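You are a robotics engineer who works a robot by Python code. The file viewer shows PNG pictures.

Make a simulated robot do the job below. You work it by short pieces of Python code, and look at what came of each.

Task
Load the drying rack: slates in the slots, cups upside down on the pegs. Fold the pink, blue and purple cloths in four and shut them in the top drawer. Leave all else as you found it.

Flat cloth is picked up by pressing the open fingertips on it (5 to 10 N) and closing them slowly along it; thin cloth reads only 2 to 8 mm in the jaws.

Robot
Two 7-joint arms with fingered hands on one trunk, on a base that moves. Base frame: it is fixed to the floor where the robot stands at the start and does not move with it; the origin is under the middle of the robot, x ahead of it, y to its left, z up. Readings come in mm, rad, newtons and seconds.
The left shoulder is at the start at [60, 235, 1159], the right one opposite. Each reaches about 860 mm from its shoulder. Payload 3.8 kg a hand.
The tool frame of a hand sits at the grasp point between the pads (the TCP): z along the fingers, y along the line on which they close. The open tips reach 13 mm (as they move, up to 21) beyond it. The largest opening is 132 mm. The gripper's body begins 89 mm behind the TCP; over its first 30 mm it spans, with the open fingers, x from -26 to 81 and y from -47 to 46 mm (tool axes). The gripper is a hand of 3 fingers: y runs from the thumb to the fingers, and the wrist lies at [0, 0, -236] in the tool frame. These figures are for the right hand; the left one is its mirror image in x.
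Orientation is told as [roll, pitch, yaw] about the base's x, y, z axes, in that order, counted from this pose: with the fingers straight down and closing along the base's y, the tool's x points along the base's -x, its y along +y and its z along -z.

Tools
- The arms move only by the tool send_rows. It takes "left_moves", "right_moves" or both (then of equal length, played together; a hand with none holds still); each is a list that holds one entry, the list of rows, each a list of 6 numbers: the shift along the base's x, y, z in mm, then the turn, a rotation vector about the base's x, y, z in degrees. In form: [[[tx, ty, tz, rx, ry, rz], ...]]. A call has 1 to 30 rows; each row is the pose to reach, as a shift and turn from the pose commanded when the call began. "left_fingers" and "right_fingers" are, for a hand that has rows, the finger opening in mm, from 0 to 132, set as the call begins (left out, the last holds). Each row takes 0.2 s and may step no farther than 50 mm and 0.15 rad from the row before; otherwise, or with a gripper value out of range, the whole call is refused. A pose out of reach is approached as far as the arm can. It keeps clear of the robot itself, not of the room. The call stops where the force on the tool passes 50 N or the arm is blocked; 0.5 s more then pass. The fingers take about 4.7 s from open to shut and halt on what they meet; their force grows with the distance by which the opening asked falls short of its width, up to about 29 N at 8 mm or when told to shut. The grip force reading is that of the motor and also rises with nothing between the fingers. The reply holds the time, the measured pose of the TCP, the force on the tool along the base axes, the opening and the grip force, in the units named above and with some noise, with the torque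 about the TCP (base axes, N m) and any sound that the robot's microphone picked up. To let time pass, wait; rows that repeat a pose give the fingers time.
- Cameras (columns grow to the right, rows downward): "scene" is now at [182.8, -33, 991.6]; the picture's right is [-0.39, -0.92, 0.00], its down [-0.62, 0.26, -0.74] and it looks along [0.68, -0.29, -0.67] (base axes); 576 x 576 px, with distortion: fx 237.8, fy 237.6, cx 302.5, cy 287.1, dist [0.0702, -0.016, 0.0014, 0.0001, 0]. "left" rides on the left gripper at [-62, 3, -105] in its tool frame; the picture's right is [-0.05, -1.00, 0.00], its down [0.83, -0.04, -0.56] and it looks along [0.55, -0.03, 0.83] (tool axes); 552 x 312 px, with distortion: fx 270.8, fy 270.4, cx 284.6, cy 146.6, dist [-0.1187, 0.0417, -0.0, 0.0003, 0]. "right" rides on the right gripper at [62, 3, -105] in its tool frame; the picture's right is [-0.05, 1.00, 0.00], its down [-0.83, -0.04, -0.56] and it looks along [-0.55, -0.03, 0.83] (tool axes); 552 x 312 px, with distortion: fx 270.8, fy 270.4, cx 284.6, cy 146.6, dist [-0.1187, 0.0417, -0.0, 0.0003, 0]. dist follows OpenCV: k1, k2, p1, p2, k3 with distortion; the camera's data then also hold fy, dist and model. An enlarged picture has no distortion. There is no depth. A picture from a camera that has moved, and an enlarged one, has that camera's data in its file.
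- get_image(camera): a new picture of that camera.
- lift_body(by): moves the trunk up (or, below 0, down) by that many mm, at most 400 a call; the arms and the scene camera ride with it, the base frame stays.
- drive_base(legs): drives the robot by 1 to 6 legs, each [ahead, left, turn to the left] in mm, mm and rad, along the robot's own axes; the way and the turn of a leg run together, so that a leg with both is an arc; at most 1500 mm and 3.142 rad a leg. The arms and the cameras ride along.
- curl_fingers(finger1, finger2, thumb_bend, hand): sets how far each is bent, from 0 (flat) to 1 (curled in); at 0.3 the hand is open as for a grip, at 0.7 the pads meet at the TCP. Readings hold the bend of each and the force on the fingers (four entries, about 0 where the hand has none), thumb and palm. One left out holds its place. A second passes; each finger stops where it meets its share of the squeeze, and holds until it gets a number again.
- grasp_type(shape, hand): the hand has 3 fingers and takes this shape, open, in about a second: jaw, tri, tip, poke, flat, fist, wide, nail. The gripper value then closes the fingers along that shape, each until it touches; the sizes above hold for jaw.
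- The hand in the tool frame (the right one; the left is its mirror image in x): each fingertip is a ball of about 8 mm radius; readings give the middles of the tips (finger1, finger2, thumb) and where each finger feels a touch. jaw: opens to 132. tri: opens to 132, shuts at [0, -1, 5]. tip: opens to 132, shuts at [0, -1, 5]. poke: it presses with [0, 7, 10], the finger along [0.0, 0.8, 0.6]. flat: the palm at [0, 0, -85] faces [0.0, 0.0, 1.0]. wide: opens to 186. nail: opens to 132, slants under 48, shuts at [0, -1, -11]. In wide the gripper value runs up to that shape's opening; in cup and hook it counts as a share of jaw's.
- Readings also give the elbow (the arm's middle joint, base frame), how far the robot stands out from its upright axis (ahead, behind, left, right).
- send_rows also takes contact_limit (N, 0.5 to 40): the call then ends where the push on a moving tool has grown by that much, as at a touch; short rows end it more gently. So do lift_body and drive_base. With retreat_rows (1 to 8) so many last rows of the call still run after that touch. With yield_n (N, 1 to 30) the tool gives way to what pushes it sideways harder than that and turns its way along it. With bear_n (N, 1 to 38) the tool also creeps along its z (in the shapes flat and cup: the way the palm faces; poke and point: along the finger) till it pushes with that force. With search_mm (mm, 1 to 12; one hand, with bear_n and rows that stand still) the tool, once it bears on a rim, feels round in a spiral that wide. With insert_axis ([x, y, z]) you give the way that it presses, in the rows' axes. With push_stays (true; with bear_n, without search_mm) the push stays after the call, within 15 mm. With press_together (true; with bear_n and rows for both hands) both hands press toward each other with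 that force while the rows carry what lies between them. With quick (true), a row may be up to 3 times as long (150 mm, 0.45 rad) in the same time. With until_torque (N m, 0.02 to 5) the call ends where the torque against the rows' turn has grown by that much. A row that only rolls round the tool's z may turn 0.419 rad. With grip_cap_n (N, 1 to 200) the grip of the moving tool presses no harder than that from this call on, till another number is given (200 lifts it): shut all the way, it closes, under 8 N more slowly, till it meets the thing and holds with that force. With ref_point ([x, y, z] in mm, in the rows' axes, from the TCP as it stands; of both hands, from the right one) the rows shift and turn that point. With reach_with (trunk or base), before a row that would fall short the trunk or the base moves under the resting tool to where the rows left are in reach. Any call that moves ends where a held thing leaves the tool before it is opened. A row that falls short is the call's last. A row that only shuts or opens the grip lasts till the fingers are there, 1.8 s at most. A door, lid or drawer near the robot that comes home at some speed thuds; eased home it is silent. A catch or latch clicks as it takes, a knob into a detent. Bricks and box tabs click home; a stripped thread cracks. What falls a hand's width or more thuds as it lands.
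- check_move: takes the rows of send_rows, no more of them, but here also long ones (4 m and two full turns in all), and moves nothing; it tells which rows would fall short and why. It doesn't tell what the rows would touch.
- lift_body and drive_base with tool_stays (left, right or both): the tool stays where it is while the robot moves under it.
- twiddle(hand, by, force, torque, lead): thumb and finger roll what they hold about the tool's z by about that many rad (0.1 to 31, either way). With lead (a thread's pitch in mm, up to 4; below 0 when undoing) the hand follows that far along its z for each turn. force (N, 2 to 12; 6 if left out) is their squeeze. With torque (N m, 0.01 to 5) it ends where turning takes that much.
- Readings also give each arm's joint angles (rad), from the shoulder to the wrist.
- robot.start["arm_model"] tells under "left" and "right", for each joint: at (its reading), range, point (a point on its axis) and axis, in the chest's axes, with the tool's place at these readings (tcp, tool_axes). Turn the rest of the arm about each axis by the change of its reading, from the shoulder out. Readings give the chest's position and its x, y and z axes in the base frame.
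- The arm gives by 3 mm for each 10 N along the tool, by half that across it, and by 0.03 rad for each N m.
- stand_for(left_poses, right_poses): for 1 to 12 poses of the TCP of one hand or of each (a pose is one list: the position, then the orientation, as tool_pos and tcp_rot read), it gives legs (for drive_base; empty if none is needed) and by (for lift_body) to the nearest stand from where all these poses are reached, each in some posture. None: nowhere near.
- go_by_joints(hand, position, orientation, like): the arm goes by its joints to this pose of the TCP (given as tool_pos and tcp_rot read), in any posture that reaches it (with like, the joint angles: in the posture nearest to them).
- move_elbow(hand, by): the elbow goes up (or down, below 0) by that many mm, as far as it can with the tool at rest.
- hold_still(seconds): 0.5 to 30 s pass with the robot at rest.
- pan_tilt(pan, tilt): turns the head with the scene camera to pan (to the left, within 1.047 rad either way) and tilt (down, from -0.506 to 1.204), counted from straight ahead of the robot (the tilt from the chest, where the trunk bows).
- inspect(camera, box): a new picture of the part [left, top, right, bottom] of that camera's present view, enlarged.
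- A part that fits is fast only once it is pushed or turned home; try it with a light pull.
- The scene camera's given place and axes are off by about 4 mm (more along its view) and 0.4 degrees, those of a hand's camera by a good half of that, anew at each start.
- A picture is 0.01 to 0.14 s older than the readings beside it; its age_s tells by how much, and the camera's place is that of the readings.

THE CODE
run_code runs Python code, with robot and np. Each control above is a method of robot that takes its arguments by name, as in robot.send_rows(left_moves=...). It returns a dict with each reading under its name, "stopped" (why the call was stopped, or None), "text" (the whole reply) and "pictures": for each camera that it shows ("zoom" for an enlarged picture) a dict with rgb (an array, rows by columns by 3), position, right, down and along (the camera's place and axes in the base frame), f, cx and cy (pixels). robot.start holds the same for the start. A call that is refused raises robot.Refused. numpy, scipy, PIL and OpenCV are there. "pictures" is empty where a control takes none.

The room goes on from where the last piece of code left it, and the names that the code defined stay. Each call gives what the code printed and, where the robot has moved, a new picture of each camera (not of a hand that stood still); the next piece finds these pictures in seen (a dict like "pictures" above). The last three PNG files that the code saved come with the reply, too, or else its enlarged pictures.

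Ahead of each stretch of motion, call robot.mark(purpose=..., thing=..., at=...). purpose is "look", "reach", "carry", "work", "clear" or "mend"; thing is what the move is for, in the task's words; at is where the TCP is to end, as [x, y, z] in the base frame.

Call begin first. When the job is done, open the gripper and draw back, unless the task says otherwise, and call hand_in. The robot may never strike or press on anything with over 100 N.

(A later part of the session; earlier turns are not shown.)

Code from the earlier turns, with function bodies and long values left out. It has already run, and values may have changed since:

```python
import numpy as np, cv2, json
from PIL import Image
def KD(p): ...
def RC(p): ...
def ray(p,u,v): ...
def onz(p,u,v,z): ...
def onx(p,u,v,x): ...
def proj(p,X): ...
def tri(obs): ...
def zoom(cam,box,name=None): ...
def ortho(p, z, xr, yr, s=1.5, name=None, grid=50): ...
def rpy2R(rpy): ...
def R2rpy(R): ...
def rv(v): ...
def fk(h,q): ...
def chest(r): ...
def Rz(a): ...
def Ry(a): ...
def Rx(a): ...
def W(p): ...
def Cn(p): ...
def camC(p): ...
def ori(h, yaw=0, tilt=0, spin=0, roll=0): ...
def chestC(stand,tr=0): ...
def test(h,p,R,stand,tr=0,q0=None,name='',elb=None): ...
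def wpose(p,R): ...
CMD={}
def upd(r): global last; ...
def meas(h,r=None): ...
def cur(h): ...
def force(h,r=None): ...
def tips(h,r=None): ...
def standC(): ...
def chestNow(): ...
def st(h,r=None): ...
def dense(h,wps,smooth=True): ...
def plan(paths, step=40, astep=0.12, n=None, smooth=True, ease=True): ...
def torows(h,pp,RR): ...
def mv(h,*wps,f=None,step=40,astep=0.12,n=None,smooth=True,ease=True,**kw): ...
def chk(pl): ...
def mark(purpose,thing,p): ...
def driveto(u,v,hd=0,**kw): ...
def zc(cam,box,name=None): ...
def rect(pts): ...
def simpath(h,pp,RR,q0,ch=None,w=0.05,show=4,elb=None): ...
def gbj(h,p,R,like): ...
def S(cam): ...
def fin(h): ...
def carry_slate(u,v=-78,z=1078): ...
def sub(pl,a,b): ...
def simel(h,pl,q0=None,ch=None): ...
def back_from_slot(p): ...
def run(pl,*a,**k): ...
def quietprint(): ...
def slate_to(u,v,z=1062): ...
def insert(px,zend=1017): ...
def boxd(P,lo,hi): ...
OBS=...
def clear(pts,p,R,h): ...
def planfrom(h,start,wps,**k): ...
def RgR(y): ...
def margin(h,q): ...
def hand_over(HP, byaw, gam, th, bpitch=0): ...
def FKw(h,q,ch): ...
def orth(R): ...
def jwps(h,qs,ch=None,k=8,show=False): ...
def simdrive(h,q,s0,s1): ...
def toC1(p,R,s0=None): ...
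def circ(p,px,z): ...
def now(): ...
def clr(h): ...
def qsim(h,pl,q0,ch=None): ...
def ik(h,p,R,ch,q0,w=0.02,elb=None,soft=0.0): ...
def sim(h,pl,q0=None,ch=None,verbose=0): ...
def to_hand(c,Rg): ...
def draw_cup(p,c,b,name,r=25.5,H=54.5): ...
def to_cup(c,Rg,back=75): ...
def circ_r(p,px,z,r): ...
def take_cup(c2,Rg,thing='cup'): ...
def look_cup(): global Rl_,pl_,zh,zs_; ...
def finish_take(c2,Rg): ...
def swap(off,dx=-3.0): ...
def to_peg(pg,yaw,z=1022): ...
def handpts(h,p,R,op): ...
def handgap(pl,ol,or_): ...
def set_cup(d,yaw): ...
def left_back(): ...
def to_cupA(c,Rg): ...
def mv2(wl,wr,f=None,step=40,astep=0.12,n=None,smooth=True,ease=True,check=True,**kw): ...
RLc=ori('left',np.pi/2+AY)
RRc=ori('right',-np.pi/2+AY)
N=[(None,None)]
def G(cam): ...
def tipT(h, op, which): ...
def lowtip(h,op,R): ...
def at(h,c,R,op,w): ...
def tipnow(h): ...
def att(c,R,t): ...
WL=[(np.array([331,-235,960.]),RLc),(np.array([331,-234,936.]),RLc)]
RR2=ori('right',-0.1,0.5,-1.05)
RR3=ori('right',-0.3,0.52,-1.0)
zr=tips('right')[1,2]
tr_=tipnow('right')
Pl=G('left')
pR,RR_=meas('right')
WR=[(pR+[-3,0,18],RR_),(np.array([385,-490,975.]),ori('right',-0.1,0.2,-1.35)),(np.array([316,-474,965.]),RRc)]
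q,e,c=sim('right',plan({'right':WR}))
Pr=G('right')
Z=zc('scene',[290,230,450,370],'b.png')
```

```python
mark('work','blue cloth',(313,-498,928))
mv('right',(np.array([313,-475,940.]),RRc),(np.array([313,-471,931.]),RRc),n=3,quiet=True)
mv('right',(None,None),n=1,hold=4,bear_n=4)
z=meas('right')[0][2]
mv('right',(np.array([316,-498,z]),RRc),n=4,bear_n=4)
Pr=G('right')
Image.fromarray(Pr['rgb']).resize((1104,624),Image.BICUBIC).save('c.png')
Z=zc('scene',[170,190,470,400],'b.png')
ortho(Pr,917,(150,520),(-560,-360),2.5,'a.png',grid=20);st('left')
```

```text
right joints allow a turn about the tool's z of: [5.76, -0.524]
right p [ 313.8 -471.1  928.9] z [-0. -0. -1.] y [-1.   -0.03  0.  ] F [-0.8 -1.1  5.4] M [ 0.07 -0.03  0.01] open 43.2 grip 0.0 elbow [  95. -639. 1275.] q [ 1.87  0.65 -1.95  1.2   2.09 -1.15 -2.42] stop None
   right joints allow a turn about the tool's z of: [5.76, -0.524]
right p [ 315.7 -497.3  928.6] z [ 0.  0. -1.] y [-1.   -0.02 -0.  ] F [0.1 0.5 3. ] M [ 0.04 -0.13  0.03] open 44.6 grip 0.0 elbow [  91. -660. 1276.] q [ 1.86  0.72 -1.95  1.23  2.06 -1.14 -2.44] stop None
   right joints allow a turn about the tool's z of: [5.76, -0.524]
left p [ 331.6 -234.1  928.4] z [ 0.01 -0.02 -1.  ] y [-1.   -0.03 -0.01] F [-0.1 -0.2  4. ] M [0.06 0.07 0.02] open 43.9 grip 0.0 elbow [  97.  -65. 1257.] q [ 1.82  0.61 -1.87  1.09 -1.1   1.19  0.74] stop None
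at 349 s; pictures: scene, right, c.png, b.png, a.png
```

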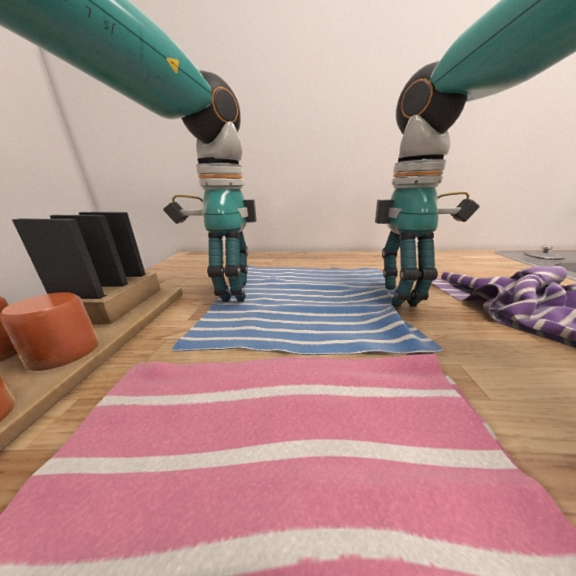

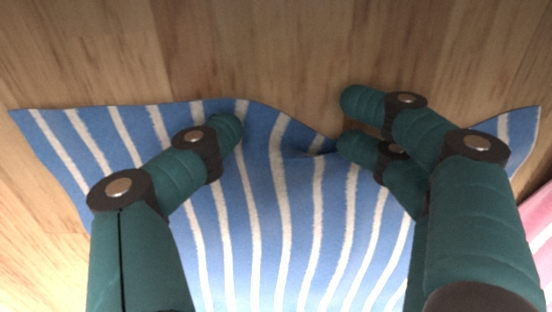

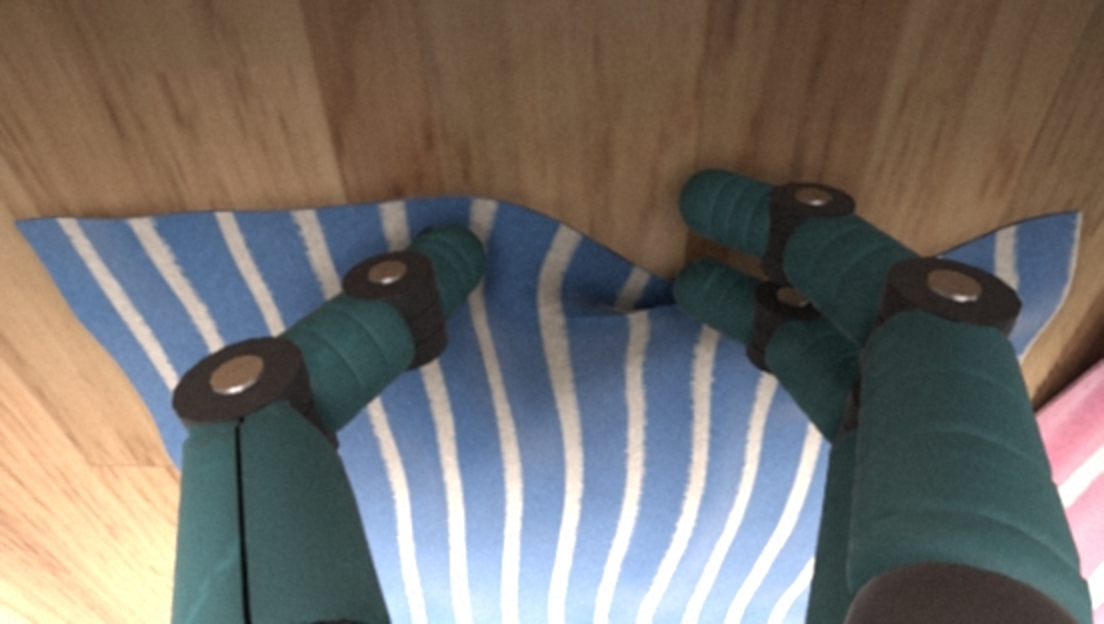

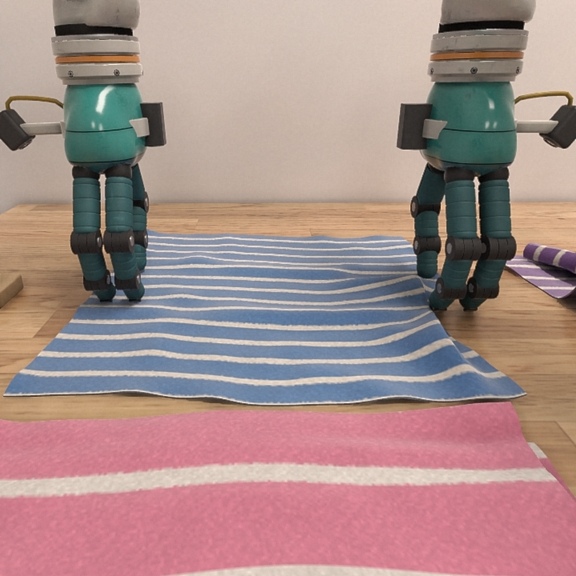

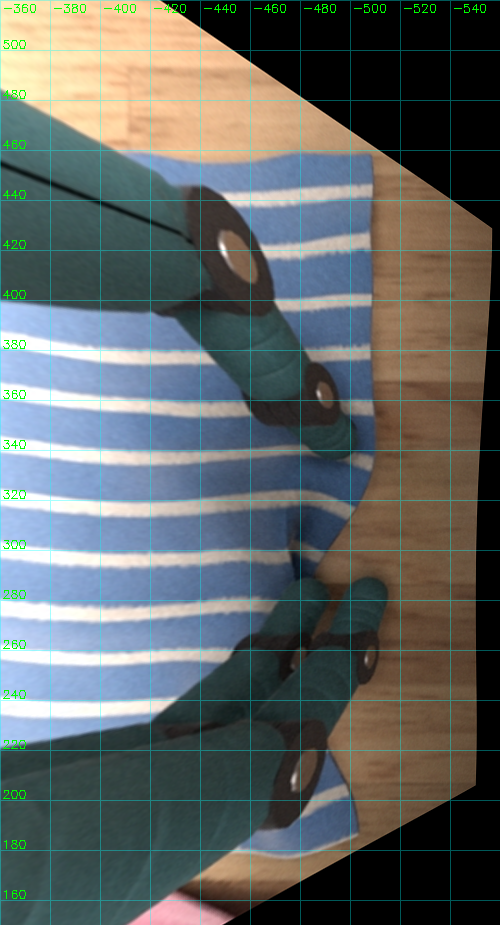

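```python
mark('reach','blue cloth',(319,-479,929))
mv('right',(np.array([317,-496,940.]),RRc),(np.array([319,-481,941.]),RRc),(np.array([319,-479,932.]),RRc),n=4,quiet=True)
mv2(N,N,n=1,hold=5,check=False,bear_n=7)
mark('work','blue cloth',(319,-479,929))
mv2(N,N,n=1,hold=9,f=0,check=False,bear_n=7,grip_cap_n=20)
Pl=G('left');Pr=G('right')
Image.fromarray(Pl['rgb']).resize((1104,624),Image.BICUBIC).save('b.png')
Image.fromarray(Pr['rgb']).resize((1104,624),Image.BICUBIC).save('c.png')
Z=zc('scene',[170,190,470,400],'a.png')
```

```text
right joints allow a turn about the tool's z of: [5.76, -0.524]
left p [ 331.2 -233.8  927.8] z [ 0.01 -0.02 -1.  ] y [-1.   -0.03 -0.01] F [-0.2  0.6  8.4] M [ 0.06  0.17 -0.01] open 44.6 grip 0.1 elbow [  98.  -65. 1256.] q [ 1.81  0.6  -1.87  1.08 -1.09  1.19  0.73] stop None
right p [ 318.9 -480.1  928.4] z [ 0.  0. -1.] y [-1.   -0.02 -0.  ] F [ 0.4 -1.9  8.4] M [ 0.09 -0.05 -0.03] open 43.6 grip 0.2 elbow [  95. -647. 1270.] q [ 1.84  0.67 -1.92  1.18  2.06 -1.16 -2.43] stop None
   left joints allow a turn about the tool's z of: [3.665, -2.618] | right joints allow a turn about the tool's z of: [5.76, -0.524]
left p [ 331.7 -234.5  929.9] z [ 0.02 -0.02 -1.  ] y [-1.   -0.03 -0.02] F [-0.2 -1.4  6.4] M [ 0.04 -0.07  0.  ] open 0.0 grip 20.1 elbow [  97.  -64. 1258.] q [ 1.82  0.61 -1.87  1.09 -1.1   1.18  0.74] stop None
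right p [ 319.6 -479.4  928. ] z [ 0.  0. -1.] y [-1.   -0.02 -0.  ] F [-0.2  0.8  6.2] M [ 0.04 -0.06  0.02] open 0.0 grip 20.1 elbow [  95. -647. 1269.] q [ 1.84  0.67 -1.92  1.19  2.05 -1.16 -2.43] stop None
   left joints allow a turn about the tool's z of: [3.665, -2.618] | right joints allow a turn about the tool's z of: [5.76, -0.524]
at 356 s; pictures: scene, right, left, b.png, c.png, a.png
```

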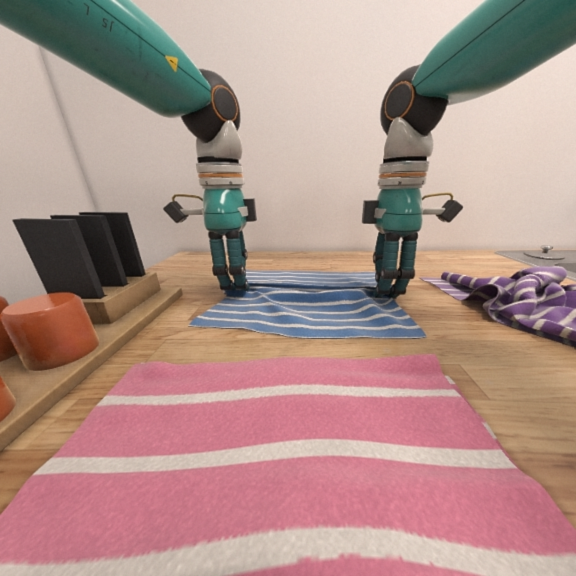

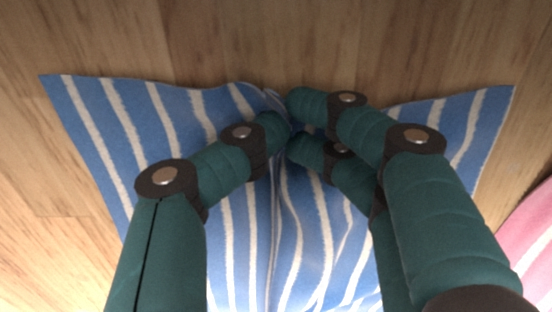

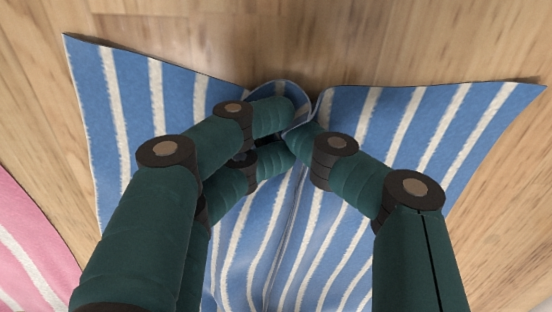

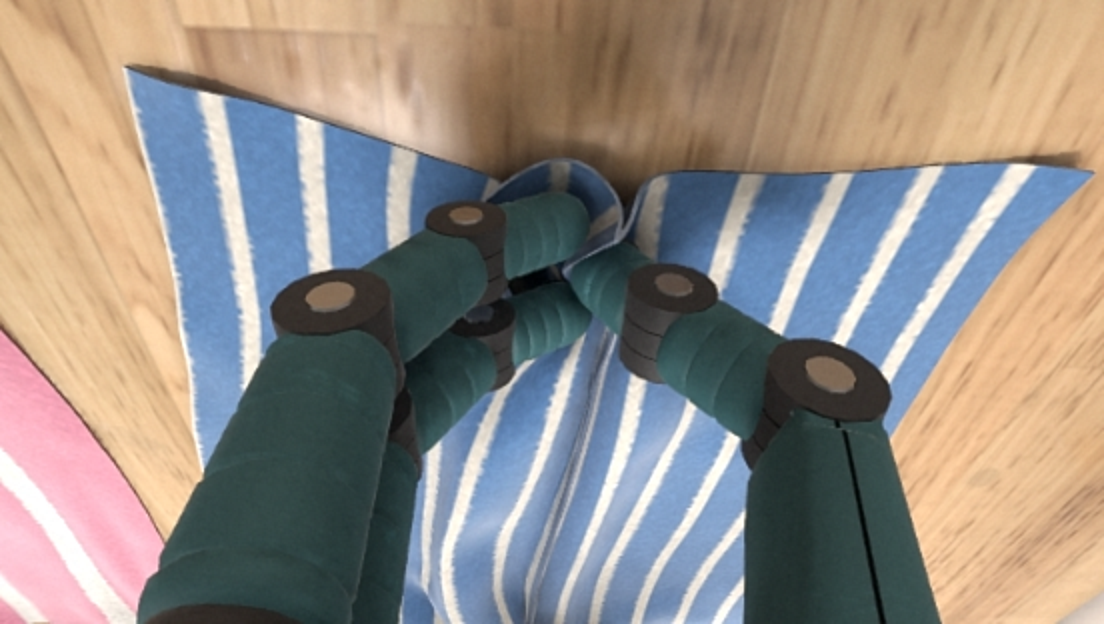

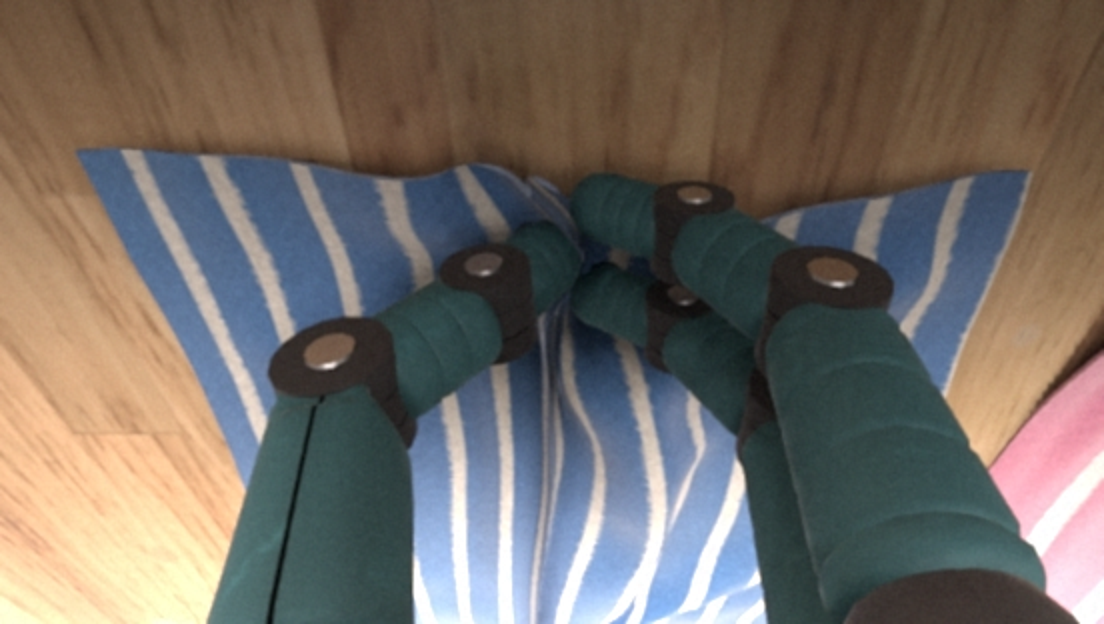

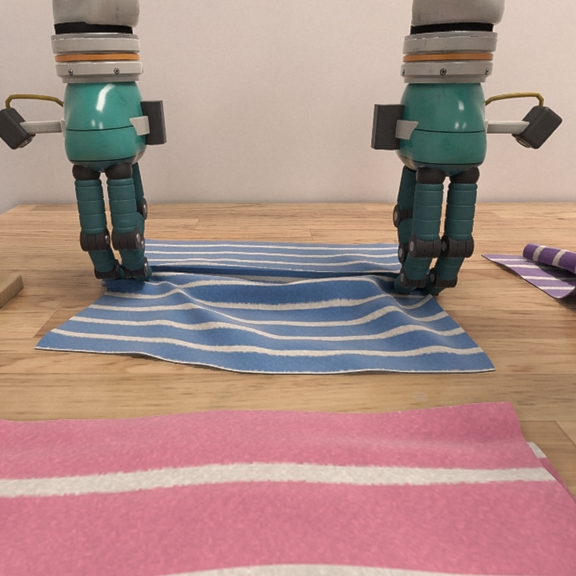

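```python
CMD.clear()
mark('work','blue cloth',(335,-476,1078))
WL=[(np.array([331,-234,990.]),RLc),(np.array([338,-232,1078.]),RLc)]
WR=[(np.array([322,-478,990.]),RRc),(np.array([338,-476,1078.]),RRc)]
mv2(WL,WR,step=22)
Z=zc('scene',[170,110,470,400],'a.png')
Pl=G('left');Pr=G('right')
Image.fromarray(Pl['rgb']).resize((1104,624),Image.BICUBIC).save('b.png')
Image.fromarray(Pr['rgb']).resize((1104,624),Image.BICUBIC).save('c.png')
```

```text
left p [ 336.  -231.4 1075.2] z [-0. -0. -1.] y [-1.   -0.02  0.  ] F [-0.1 -0.7  0. ] M [-0.02 -0.03  0.  ] open 0.0 grip 19.5 elbow [  82.  -75. 1321.] q [ 2.01  0.64 -1.79  0.96 -1.01  1.49  0.65] stop None
right p [ 335.1 -476.3 1075.1] z [-0.01 -0.   -1.  ] y [-1.   -0.02  0.01] F [ 0.4  0.4 -0.6] M [0.09 0.04 0.  ] open 0.0 grip 19.9 elbow [  80. -629. 1328.] q [ 2.03  0.67 -1.85  1.    2.17 -1.47 -2.54] stop None
   left joints allow a turn about the tool's z of: [3.665, -2.618] | right joints allow a turn about the tool's z of: [5.76, -0.524]
at 359 s; pictures: scene, right, left, a.png, b.png, c.png
```

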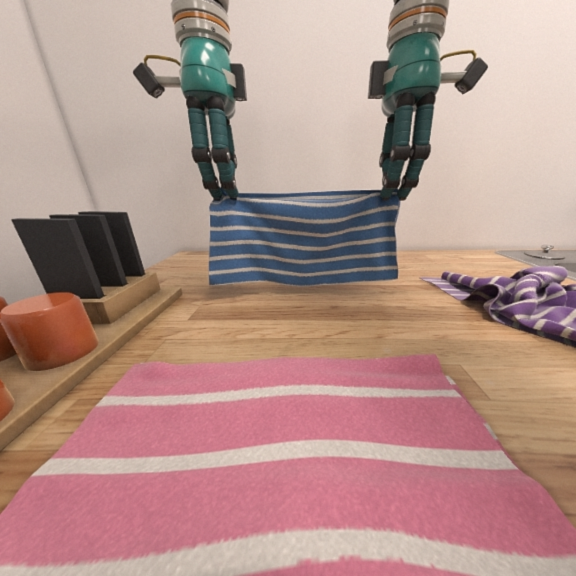

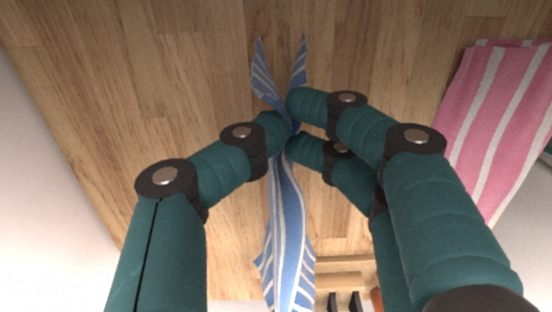

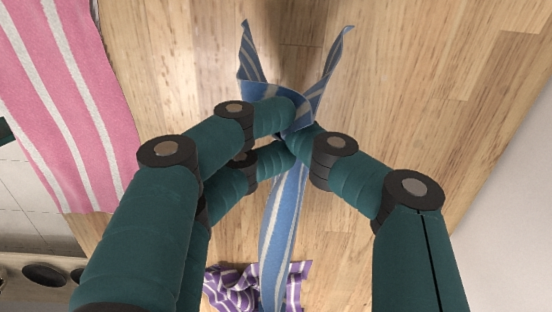

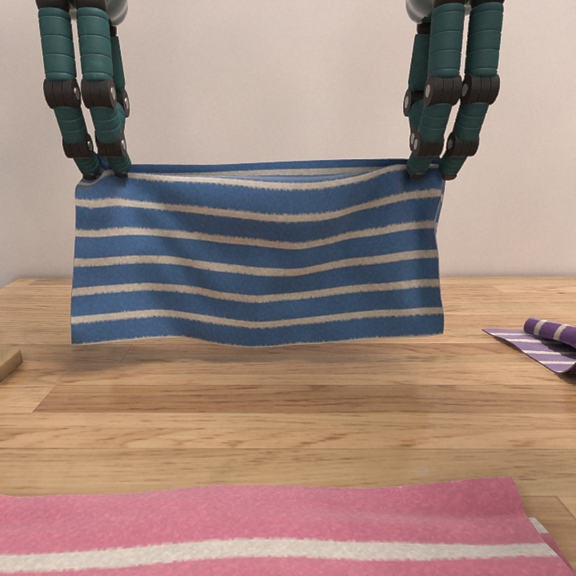

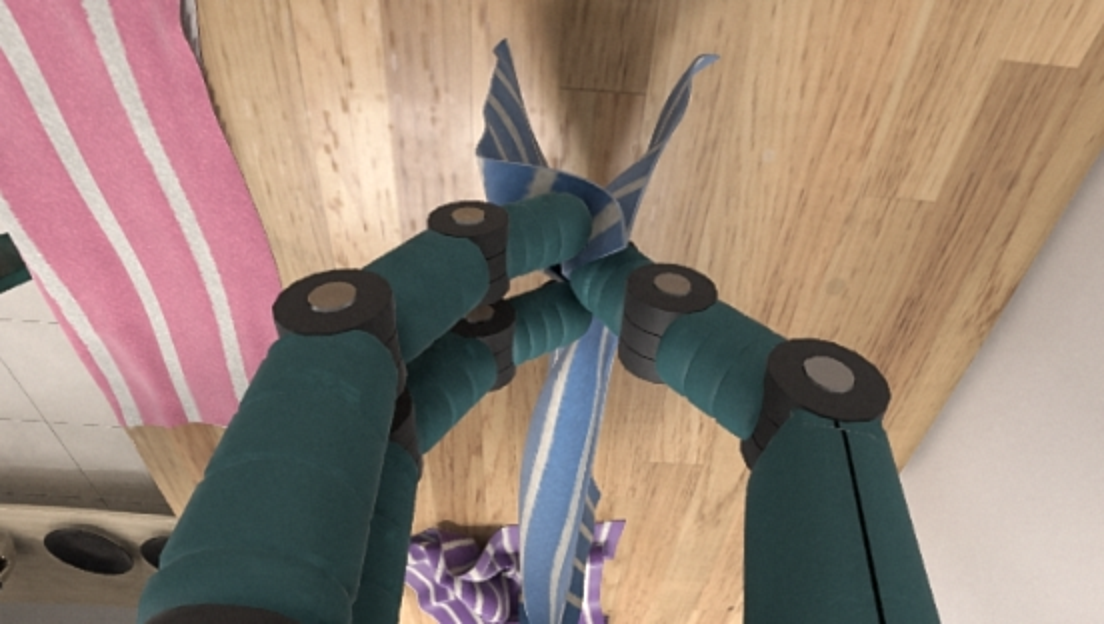

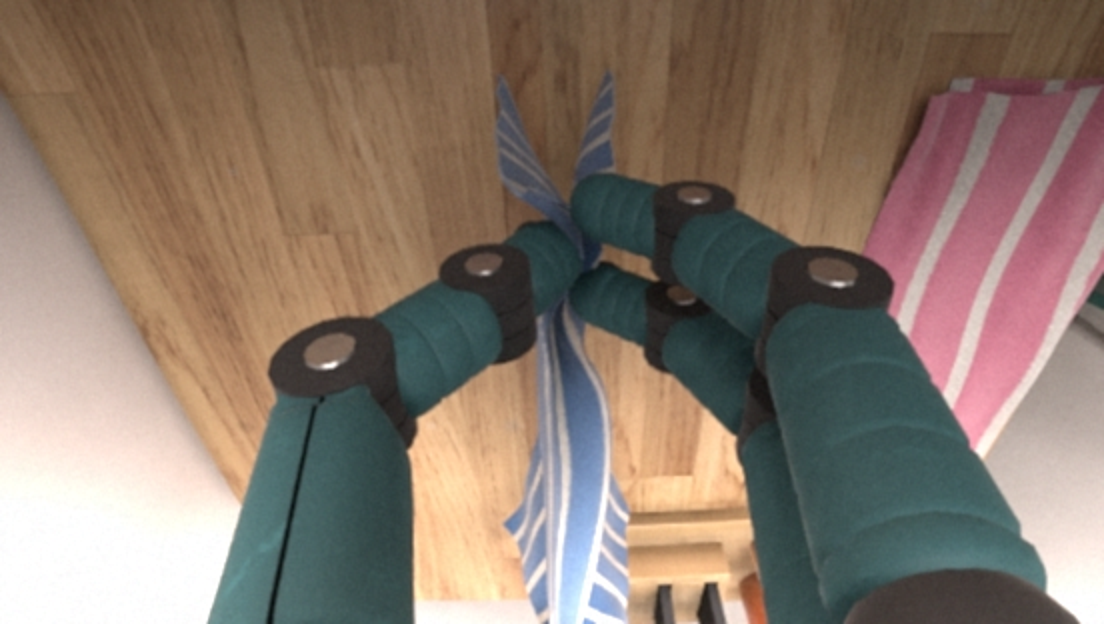

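```python
print(np.abs(RLc-ori('left',0,0,np.pi/2)).max(),np.abs(RRc-ori('right',0,0,-np.pi/2)).max())
print(onx(Z,71,343,320).round(0),onx(Z,443,333,320).round(0),onx(Z,260,346,335).round(0))
def TL(t): return ori('left',0,t,np.pi/2)
def TR_(t): return ori('right',0,t,-np.pi/2)
prof=[(385,1060,0.15),(360,1036,0.2),(305,996,0.27),(250,957,0.33),(205,936,0.35)]
WL=[(np.array([u,-232,z],float),TL(t)) for u,z,t in prof];WR=[(np.array([u,-476,z],float),TR_(t)) for u,z,t in prof]
pl=plan({'left':WL,'right':WR},step=18);sim('left',pl);sim('right',pl)
mark('work','blue cloth',WR[-1][0])
mv2(WL,WR,step=18)
print(tips('left').round(1),tips('right').round(1))
Z=zc('scene',[130,190,470,400],'a.png')
Pl=G('left');Pr=G('right')
Image.fromarray(Pl['rgb']).resize((1104,624),Image.BICUBIC).save('b.png')
Image.fromarray(Pr['rgb']).resize((1104,624),Image.BICUBIC).save('c.png')
```

```text
0.019998666693333056 0.019998666693333056
[ 320. -193.  937.] [ 320. -498.  946.] [ 335. -349.  928.]
left rows 17 err 0.0 clear 44 cups @16 min margin 0.44 J4 maxstep 0.17 end [ 2.05  0.87 -2.05  2.08 -1.81  0.89  1.69] [  55.   -4. 1339.]
right rows 17 err 0.0 clear 66 bottletop @16 min margin 0.40 J7 maxstep 0.16 end [ 2.1   0.89 -2.12  2.1   1.33 -0.83 -1.44] [  53. -694. 1350.]
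left p [ 205.9 -232.8  932.7] z [ 0.34 -0.   -0.94] y [-0.94  0.   -0.34] F [ 0.  -2.8  2.6] M [-0.01 -0.03 -0.02] open 0.0 grip 20.4 elbow [  55.  -11. 1344.] q [ 2.07  0.85 -2.09  2.06 -1.8   0.84  1.69] stop None
right p [ 205.  -475.8  932.3] z [ 0.34  0.   -0.94] y [-0.94  0.   -0.34] F [ 0.1  2.6 -0.5] M [0.06 0.03 0.08] open 0.0 grip 20.2 elbow [  53. -687. 1354.] q [ 2.11  0.86 -2.15  2.09  1.33 -0.8  -1.43] stop None
   left joints allow a turn about the tool's z of: [4.887, -1.396] | right joints allow a turn about the tool's z of: [4.538, -1.745]
[[ 204.8 -220.2  928.9]
 [ 205.7 -245.3  929.6]
 [ 216.  -232.8  933.3]] [[ 202.4 -488.3  925.7]
 [ 202.7 -463.7  925.6]
 [ 214.8 -476.   931.5]]
at 364 s; pictures: scene, right, left, a.png, b.png, c.png
```

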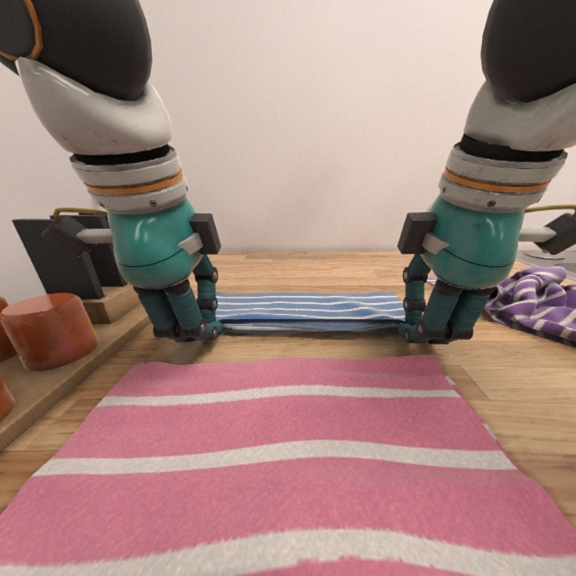

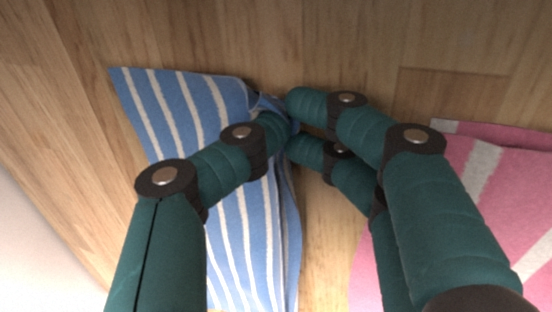

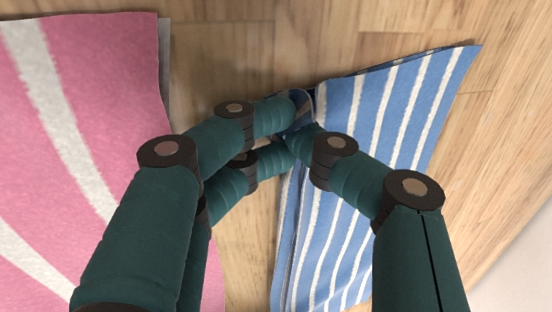

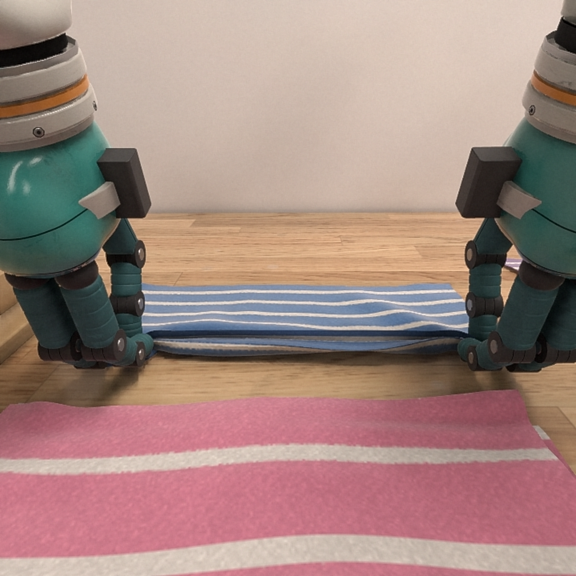

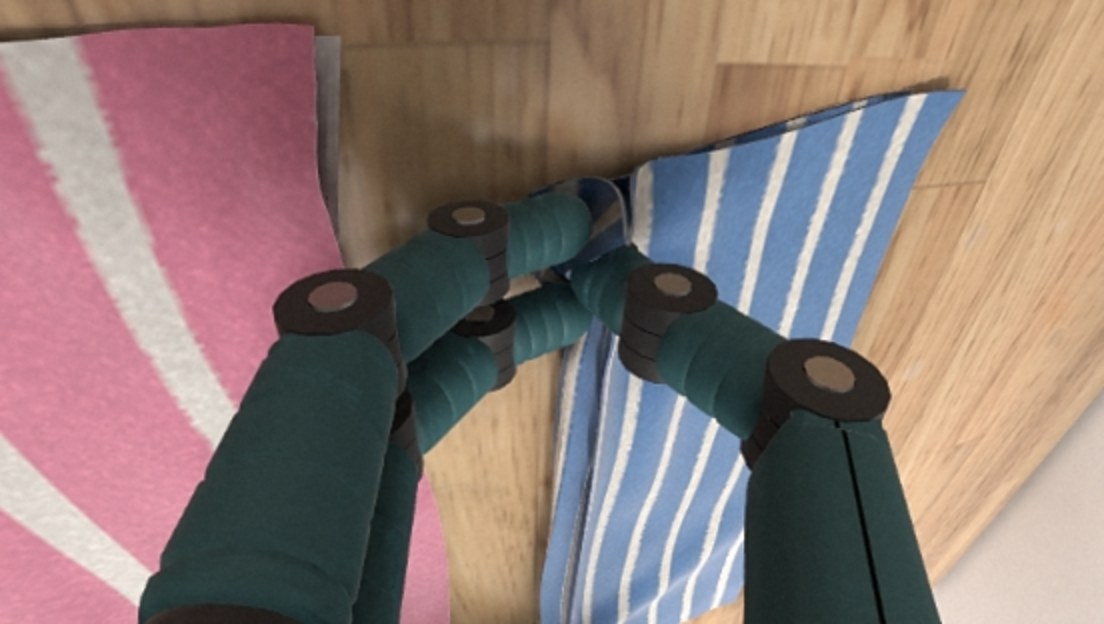

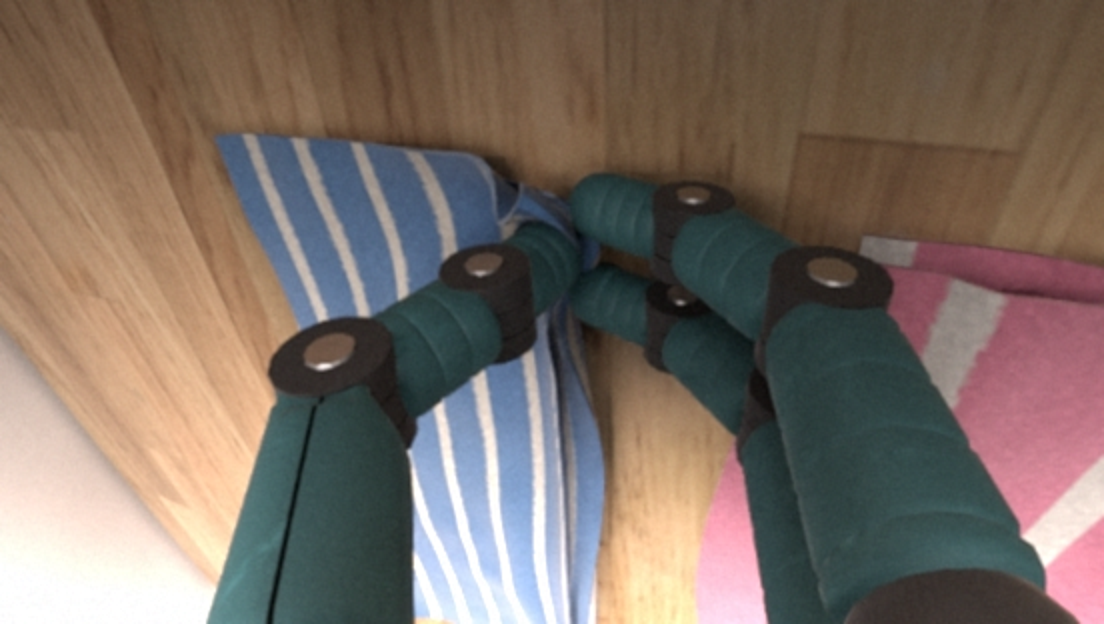

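```python
CMD.clear()
mark('clear','blue cloth',(200,-476,1010))
WL=[(np.array([204,-234,939.]),TL(.33))];WR=[(np.array([204,-474,939.]),TR_(.33))]
mv2(WL,WR,n=1,hold=4,f=26,quiet=True)
WL=[(np.array([200,-234,965.]),TL(.3)),(np.array([200,-240,1010.]),TL(.25))];WR=[(np.array([200,-474,965.]),TR_(.3)),(np.array([200,-470,1010.]),TR_(.25))]
mv2(WL,WR,step=25)
Z=zc('scene',[130,190,470,400],'a.png')
Pl=G('left');Pr=G('right')
ortho(Pl,918,(100,400),(-540,-160),2.5,'b.png',grid=20);ortho(Pr,918,(100,400),(-540,-160),2.5,'c.png',grid=20);
```

```text
left joints allow a turn about the tool's z of: [4.712, -1.396] | right joints allow a turn about the tool's z of: [4.538, -1.571]
left p [ 199.7 -239.7 1009.6] z [ 0.25  0.   -0.97] y [-0.97 -0.   -0.25] F [-0.1 -0.   0. ] M [ 0.01 -0.03  0.01] open 26.4 grip 0.1 elbow [  30.   -3. 1382.] q [ 2.2   0.92 -2.    2.   -1.41  0.97  1.39] stop None
right p [ 199.8 -470.1 1010.3] z [ 0.25 -0.01 -0.97] y [-0.97 -0.   -0.25] F [-0.3 -0.7 -0.7] M [ 0.09 -0.04  0.03] open 27.1 grip 0.0 elbow [  25. -701. 1388.] q [ 2.23  0.95 -2.05  2.03  1.74 -0.94 -1.77] stop None
   left joints allow a turn about the tool's z of: [4.363, -1.92] | right joints allow a turn about the tool's z of: [5.061, -1.222]
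at 366 s; pictures: scene, right, left, a.png, b.png, c.png
```

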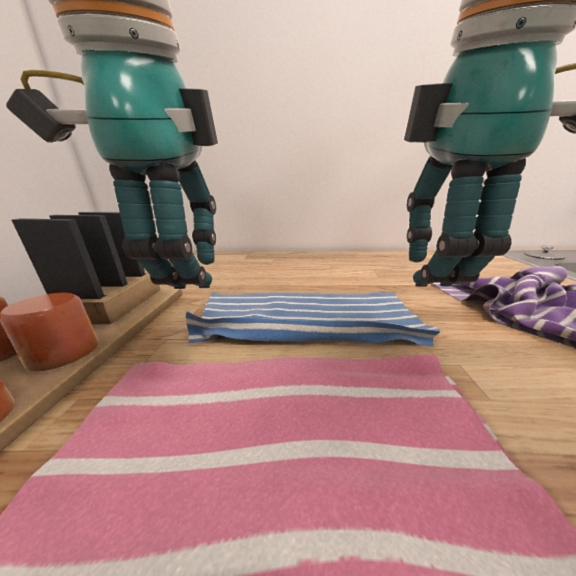

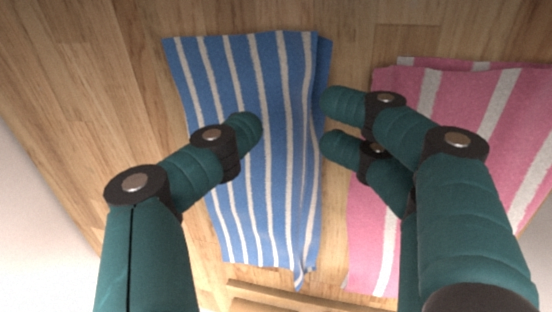

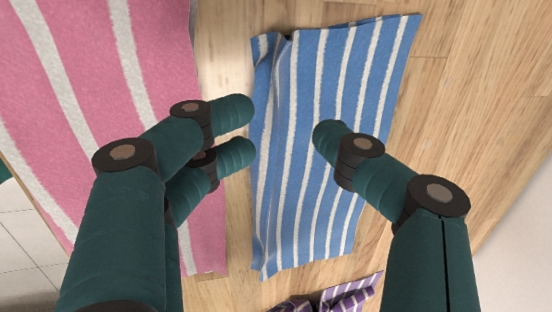

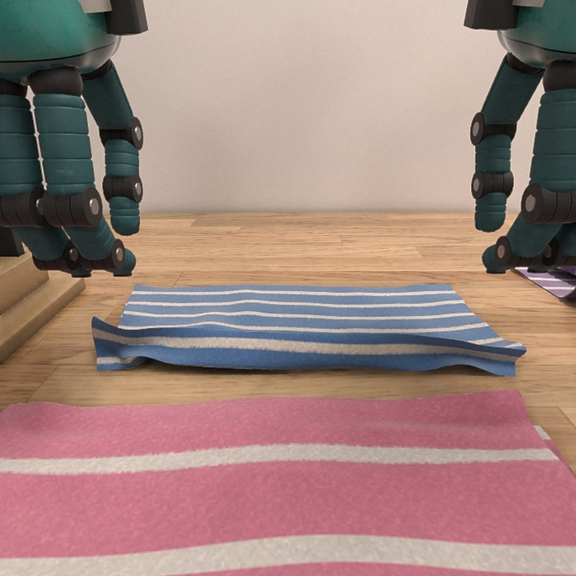

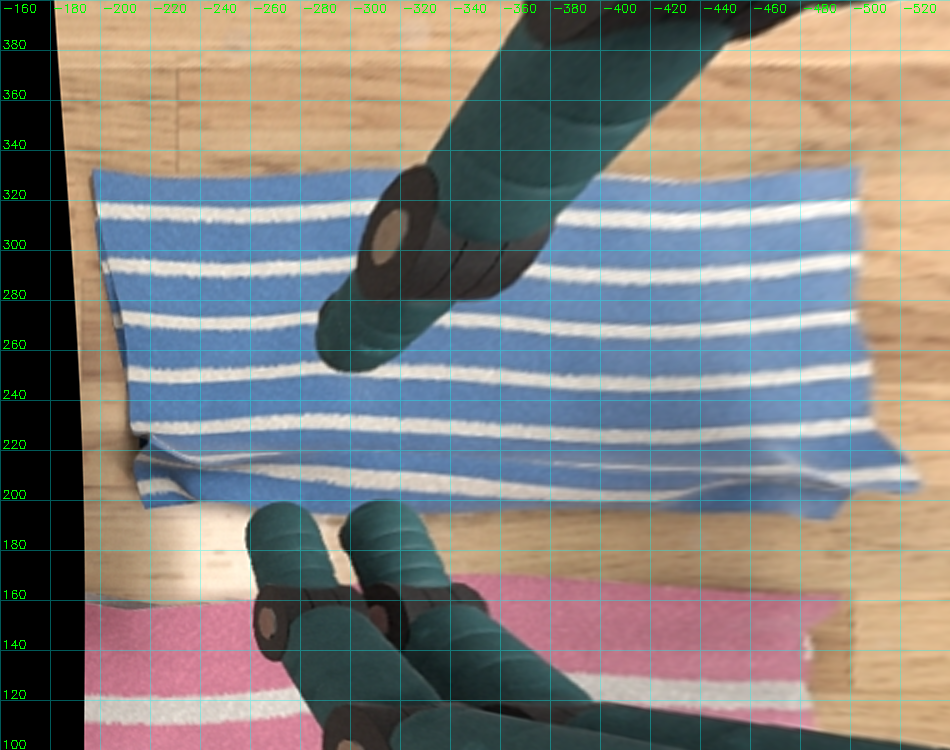

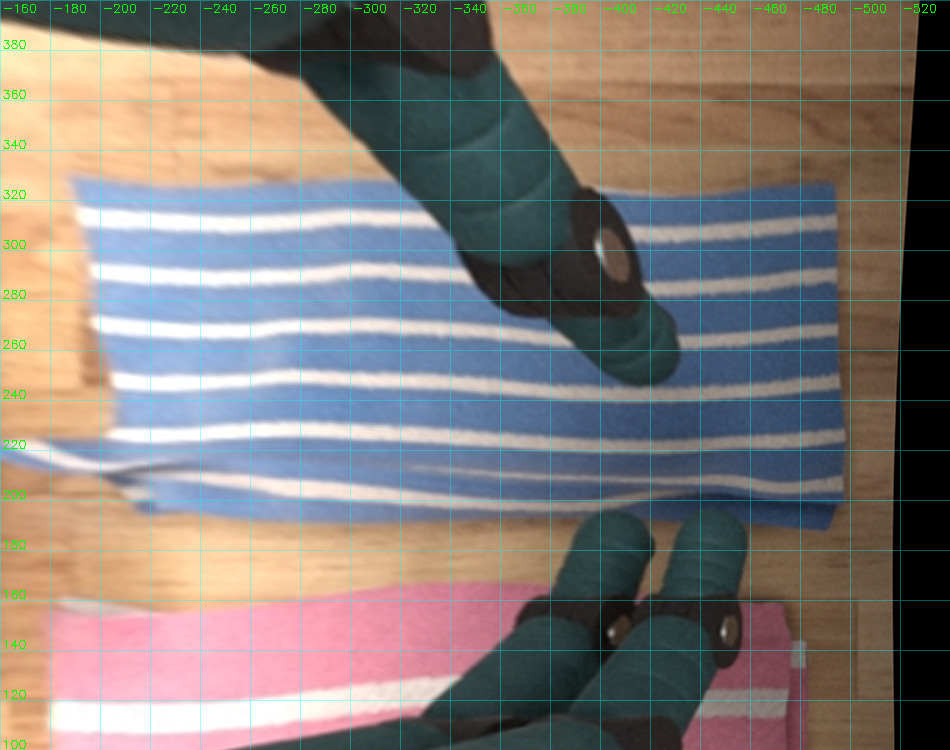

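```python
s0=standC();print(s0)
def tryfrom(stand,paths,verbose=True):
    # check_move as if the robot stood at 'stand' (u,v): shift the targets; first rows lead from the present pose
    d=np.array([s0[0]-stand[0],s0[1]-stand[1],0]);pp={h:[(np.array(p,float)+d,R) for p,R in w] for h,w in paths.items()}
    pl=plan(pp);a={}
    for h,(P,RR) in pl.items():
        idx=np.unique(np.linspace(0,len(P)-1,min(30,len(P))).round().astype(int));a[h+'_moves']=[torows(h,P[idx],RR[idx])]
    t=robot.check_move(**a)['text']
    print(stand,[l for l in t.split('\n') if 'fingertips' not in l])
    old=dict(OBS);OBS.clear();OBS['x']=([9000,9000,9000],[9001,9001,9001])
    for h in pl: sim(h,pl)
    OBS.clear();OBS.update(old)
    return pl
CMD.clear()
for stand in [(-500,-348),(-500,-300)]:
    tryfrom(stand,{'right':[((-70,-420,900),TR_(0.8)),((-40,-385,815),TR_(1.2)),((3,-385,805),TR_(1.2)),((-120,-385,805),TR_(1.1)),((-255,-385,805),TR_(0.85))]})
for stand in [(-500,-348),(-500,-400)]:
    tryfrom(stand,{'left':[((-70,-260,900),TL(0.8)),((-40,-288,815),TL(1.2)),((3,-288,805),TL(1.2)),((-120,-288,805),TL(1.1)),((-255,-288,805),TL(0.85))]})
```

```text
[-237.75 -347.57    0.01]
(-500, -348) ["right hand would fall short: row 16, 17, 18 (row 16: the arm would meet the robot's body; short by 32.0 mm and 0.052 rad; no clear posture reaches the last pose from here; it does with the base -71.0 mm ahead and 71.0 to the left; it does with the tool turned by [0.297, 0.332, 0.279] rad about the base axes; with reach_with the robot looks for a place from which the rows are in reach)"]
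right rows 18 err 0.0 clear 15079 x @0 min margin 0.13 J6 maxstep 0.28 end [ 1.67 -0.11 -2.24  2.27  0.66 -1.85 -0.12] [  65. -438. 1138.]
(-500, -300) ["right hand would fall short: row 16, 17, 18 (row 16: the arm would meet the robot's body; short by 17.0 mm and 0.035 rad; no clear posture reaches the last pose from here; it does with the base 0.0 mm ahead and 100.0 to the left; it does with the tool turned by [0.07, 0.524, 0.0] rad about the base axes; with reach_with the robot looks for a place from which the rows are in reach)"]
right rows 18 err 0.0 clear 15082 x @0 min margin 0.02 J6 maxstep 0.29 end [ 1.54  0.05 -2.31  2.38  0.47 -1.97 -0.19] [  82. -498. 1108.]
(-500, -348) ["left hand would fall short: row 16, 17, 18 (row 16: the arm would meet the robot's body; short by 23.0 mm and 0.035 rad; no clear posture reaches the last pose from here; it does with the base -100.0 mm ahead and 0.0 to the left; it does with the tool turned by [-0.297, -0.332, -0.279] rad about the base axes; with reach_with the robot looks for a place from which the rows are in reach)"]
left rows 18 err 0.0 clear 14756 x @0 min margin 0.02 J5 maxstep 0.27 end [ 1.54  0.03 -2.25  2.33 -2.65  1.96  2.9 ] [  77. -205. 1107.]
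(-500, -400) ['left hand would fall short: row 10, 11, 17, 18 (row 10: joint 3, 5 at its end (1 is at the shoulder); short by 38.0 mm and 0.035 rad; no clear posture reaches the last pose from here; it does with the base -100.0 mm ahead and 0.0 to the left; it does with the tool turned by [-0.175, 0.017, -0.192] rad about the base axes; with reach_with the robot looks for a place from which the rows are in reach)']
left rows 18 err 10.8 clear 14752 x @1 min margin 0.02 J3 maxstep 0.51 end [ 1.52  0.11 -2.39  2.43 -2.76  1.99  2.97] [  84. -177. 1107.]
at 366 s; pictures: scene
```

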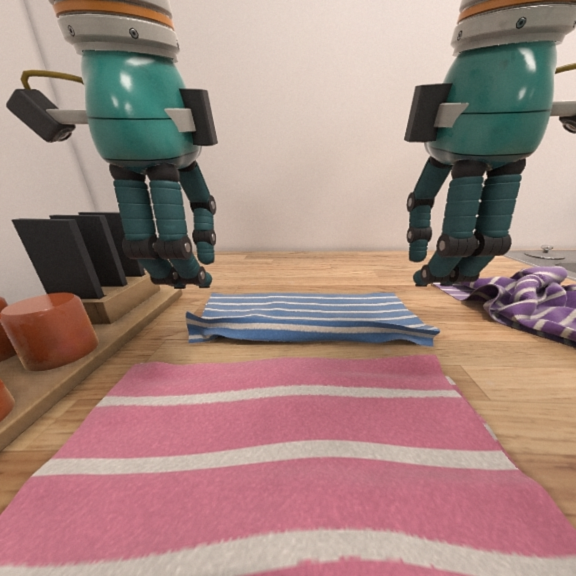

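```python
def DRr(t,lean): return TR_(t)@Ry(-lean)
print(DRr(1.2,.35).round(2))
for stand,l0,l1,t1 in [((-505,-348),.3,.45,.85),((-505,-320),.3,.35,.85),((-505,-348),.4,.55,.95),((-515,-330),.3,.4,.8)]:
    print(l0,l1,t1)
    tryfrom(stand,{'right':[((-70,-440,900),DRr(0.8,l0)),((-40,-400,815),DRr(1.2,l0)),((3,-385,805),DRr(1.2,l0)),((-120,-385,805),DRr(1.1,(l0+l1)/2)),((-260,-385,805),DRr(t1,l1))]})
```

```text
[[ 0.32 -0.36  0.88]
 [-0.94  0.    0.34]
 [-0.12 -0.93 -0.34]]
0.3 0.45 0.85
(-505, -348) ["right hand would fall short: row 19 (row 19: the arm would meet the robot's body; short by 7.0 mm and 0.017 rad; no clear posture reaches the last pose from here; it does with the base 71.0 mm ahead and 71.0 to the left; it does with the tool turned by [0.052, -0.244, -0.07] rad about the base axes; with reach_with the robot looks for a place from which the rows are in reach)"]
right rows 19 err 0.0 clear 15082 x @0 min margin 0.09 J4 maxstep 0.30 end [ 1.14  0.56 -2.17  2.42 -0.42 -1.64 -0.87] [  48. -688. 1039.]
0.3 0.35 0.85
(-505, -320) ["right hand would fall short: row 19 (row 19: the arm would meet the robot's body; short by 13.0 mm and 0.017 rad; the last pose is in reach with the trunk moved by -450.0 mm; with reach_with the robot looks for a place from which the rows are in reach)"]
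right rows 19 err 0.0 clear 15083 x @0 min margin 0.06 J4 maxstep 0.30 end [ 1.07  0.62 -2.13  2.46 -0.41 -1.71 -0.95] [  32. -710. 1028.]
0.4 0.55 0.95
(-505, -348) ['every row is in reach']
right rows 19 err 0.0 clear 15082 x @0 min margin 0.14 J4 maxstep 0.29 end [ 0.99  0.69 -2.13  2.38 -0.68 -1.48 -0.99] [  11. -736. 1018.]
0.3 0.4 0.8
(-515, -330) ['every row is in reach']
right rows 19 err 0.0 clear 15082 x @0 min margin 0.06 J4 maxstep 0.30 end [ 1.13  0.65 -2.11  2.45 -0.35 -1.58 -0.9 ] [  43. -714. 1049.]
at 366 s; pictures: scene
```

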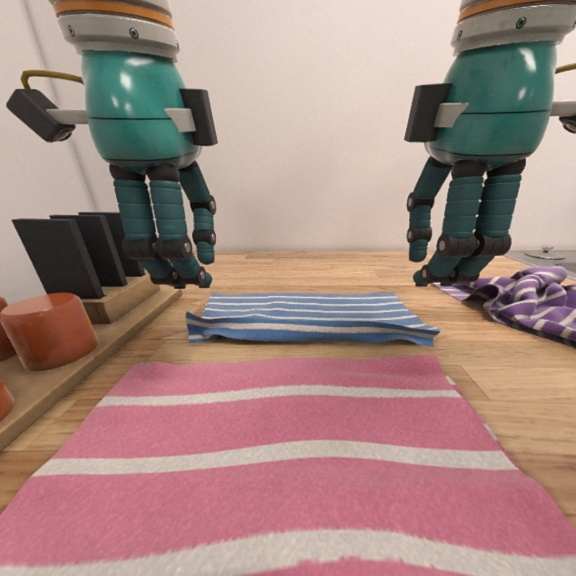

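```python
mark('look','purple cloth',meas('right')[0])
upd(robot.pan_tilt(pan=-0.5,tilt=0.4))
Ps=G('scene');print(proj(Ps,[(412,-575,917),(220,-620,917),(265,-775,917),(420,-780,917)]).round(0))
Zp=zc('scene',[270,210,480,350],'a.png')
Zl=zc('left',[240,250,400,312],'b.png')
ortho(Zp,920,(150,520),(-860,-520),2.5,'c.png',grid=50);
```

```text
[[276. 269.]
 [349. 299.]
 [396. 275.]
 [349. 256.]]
at 368 s; pictures: scene, a.png, b.png, c.png
```

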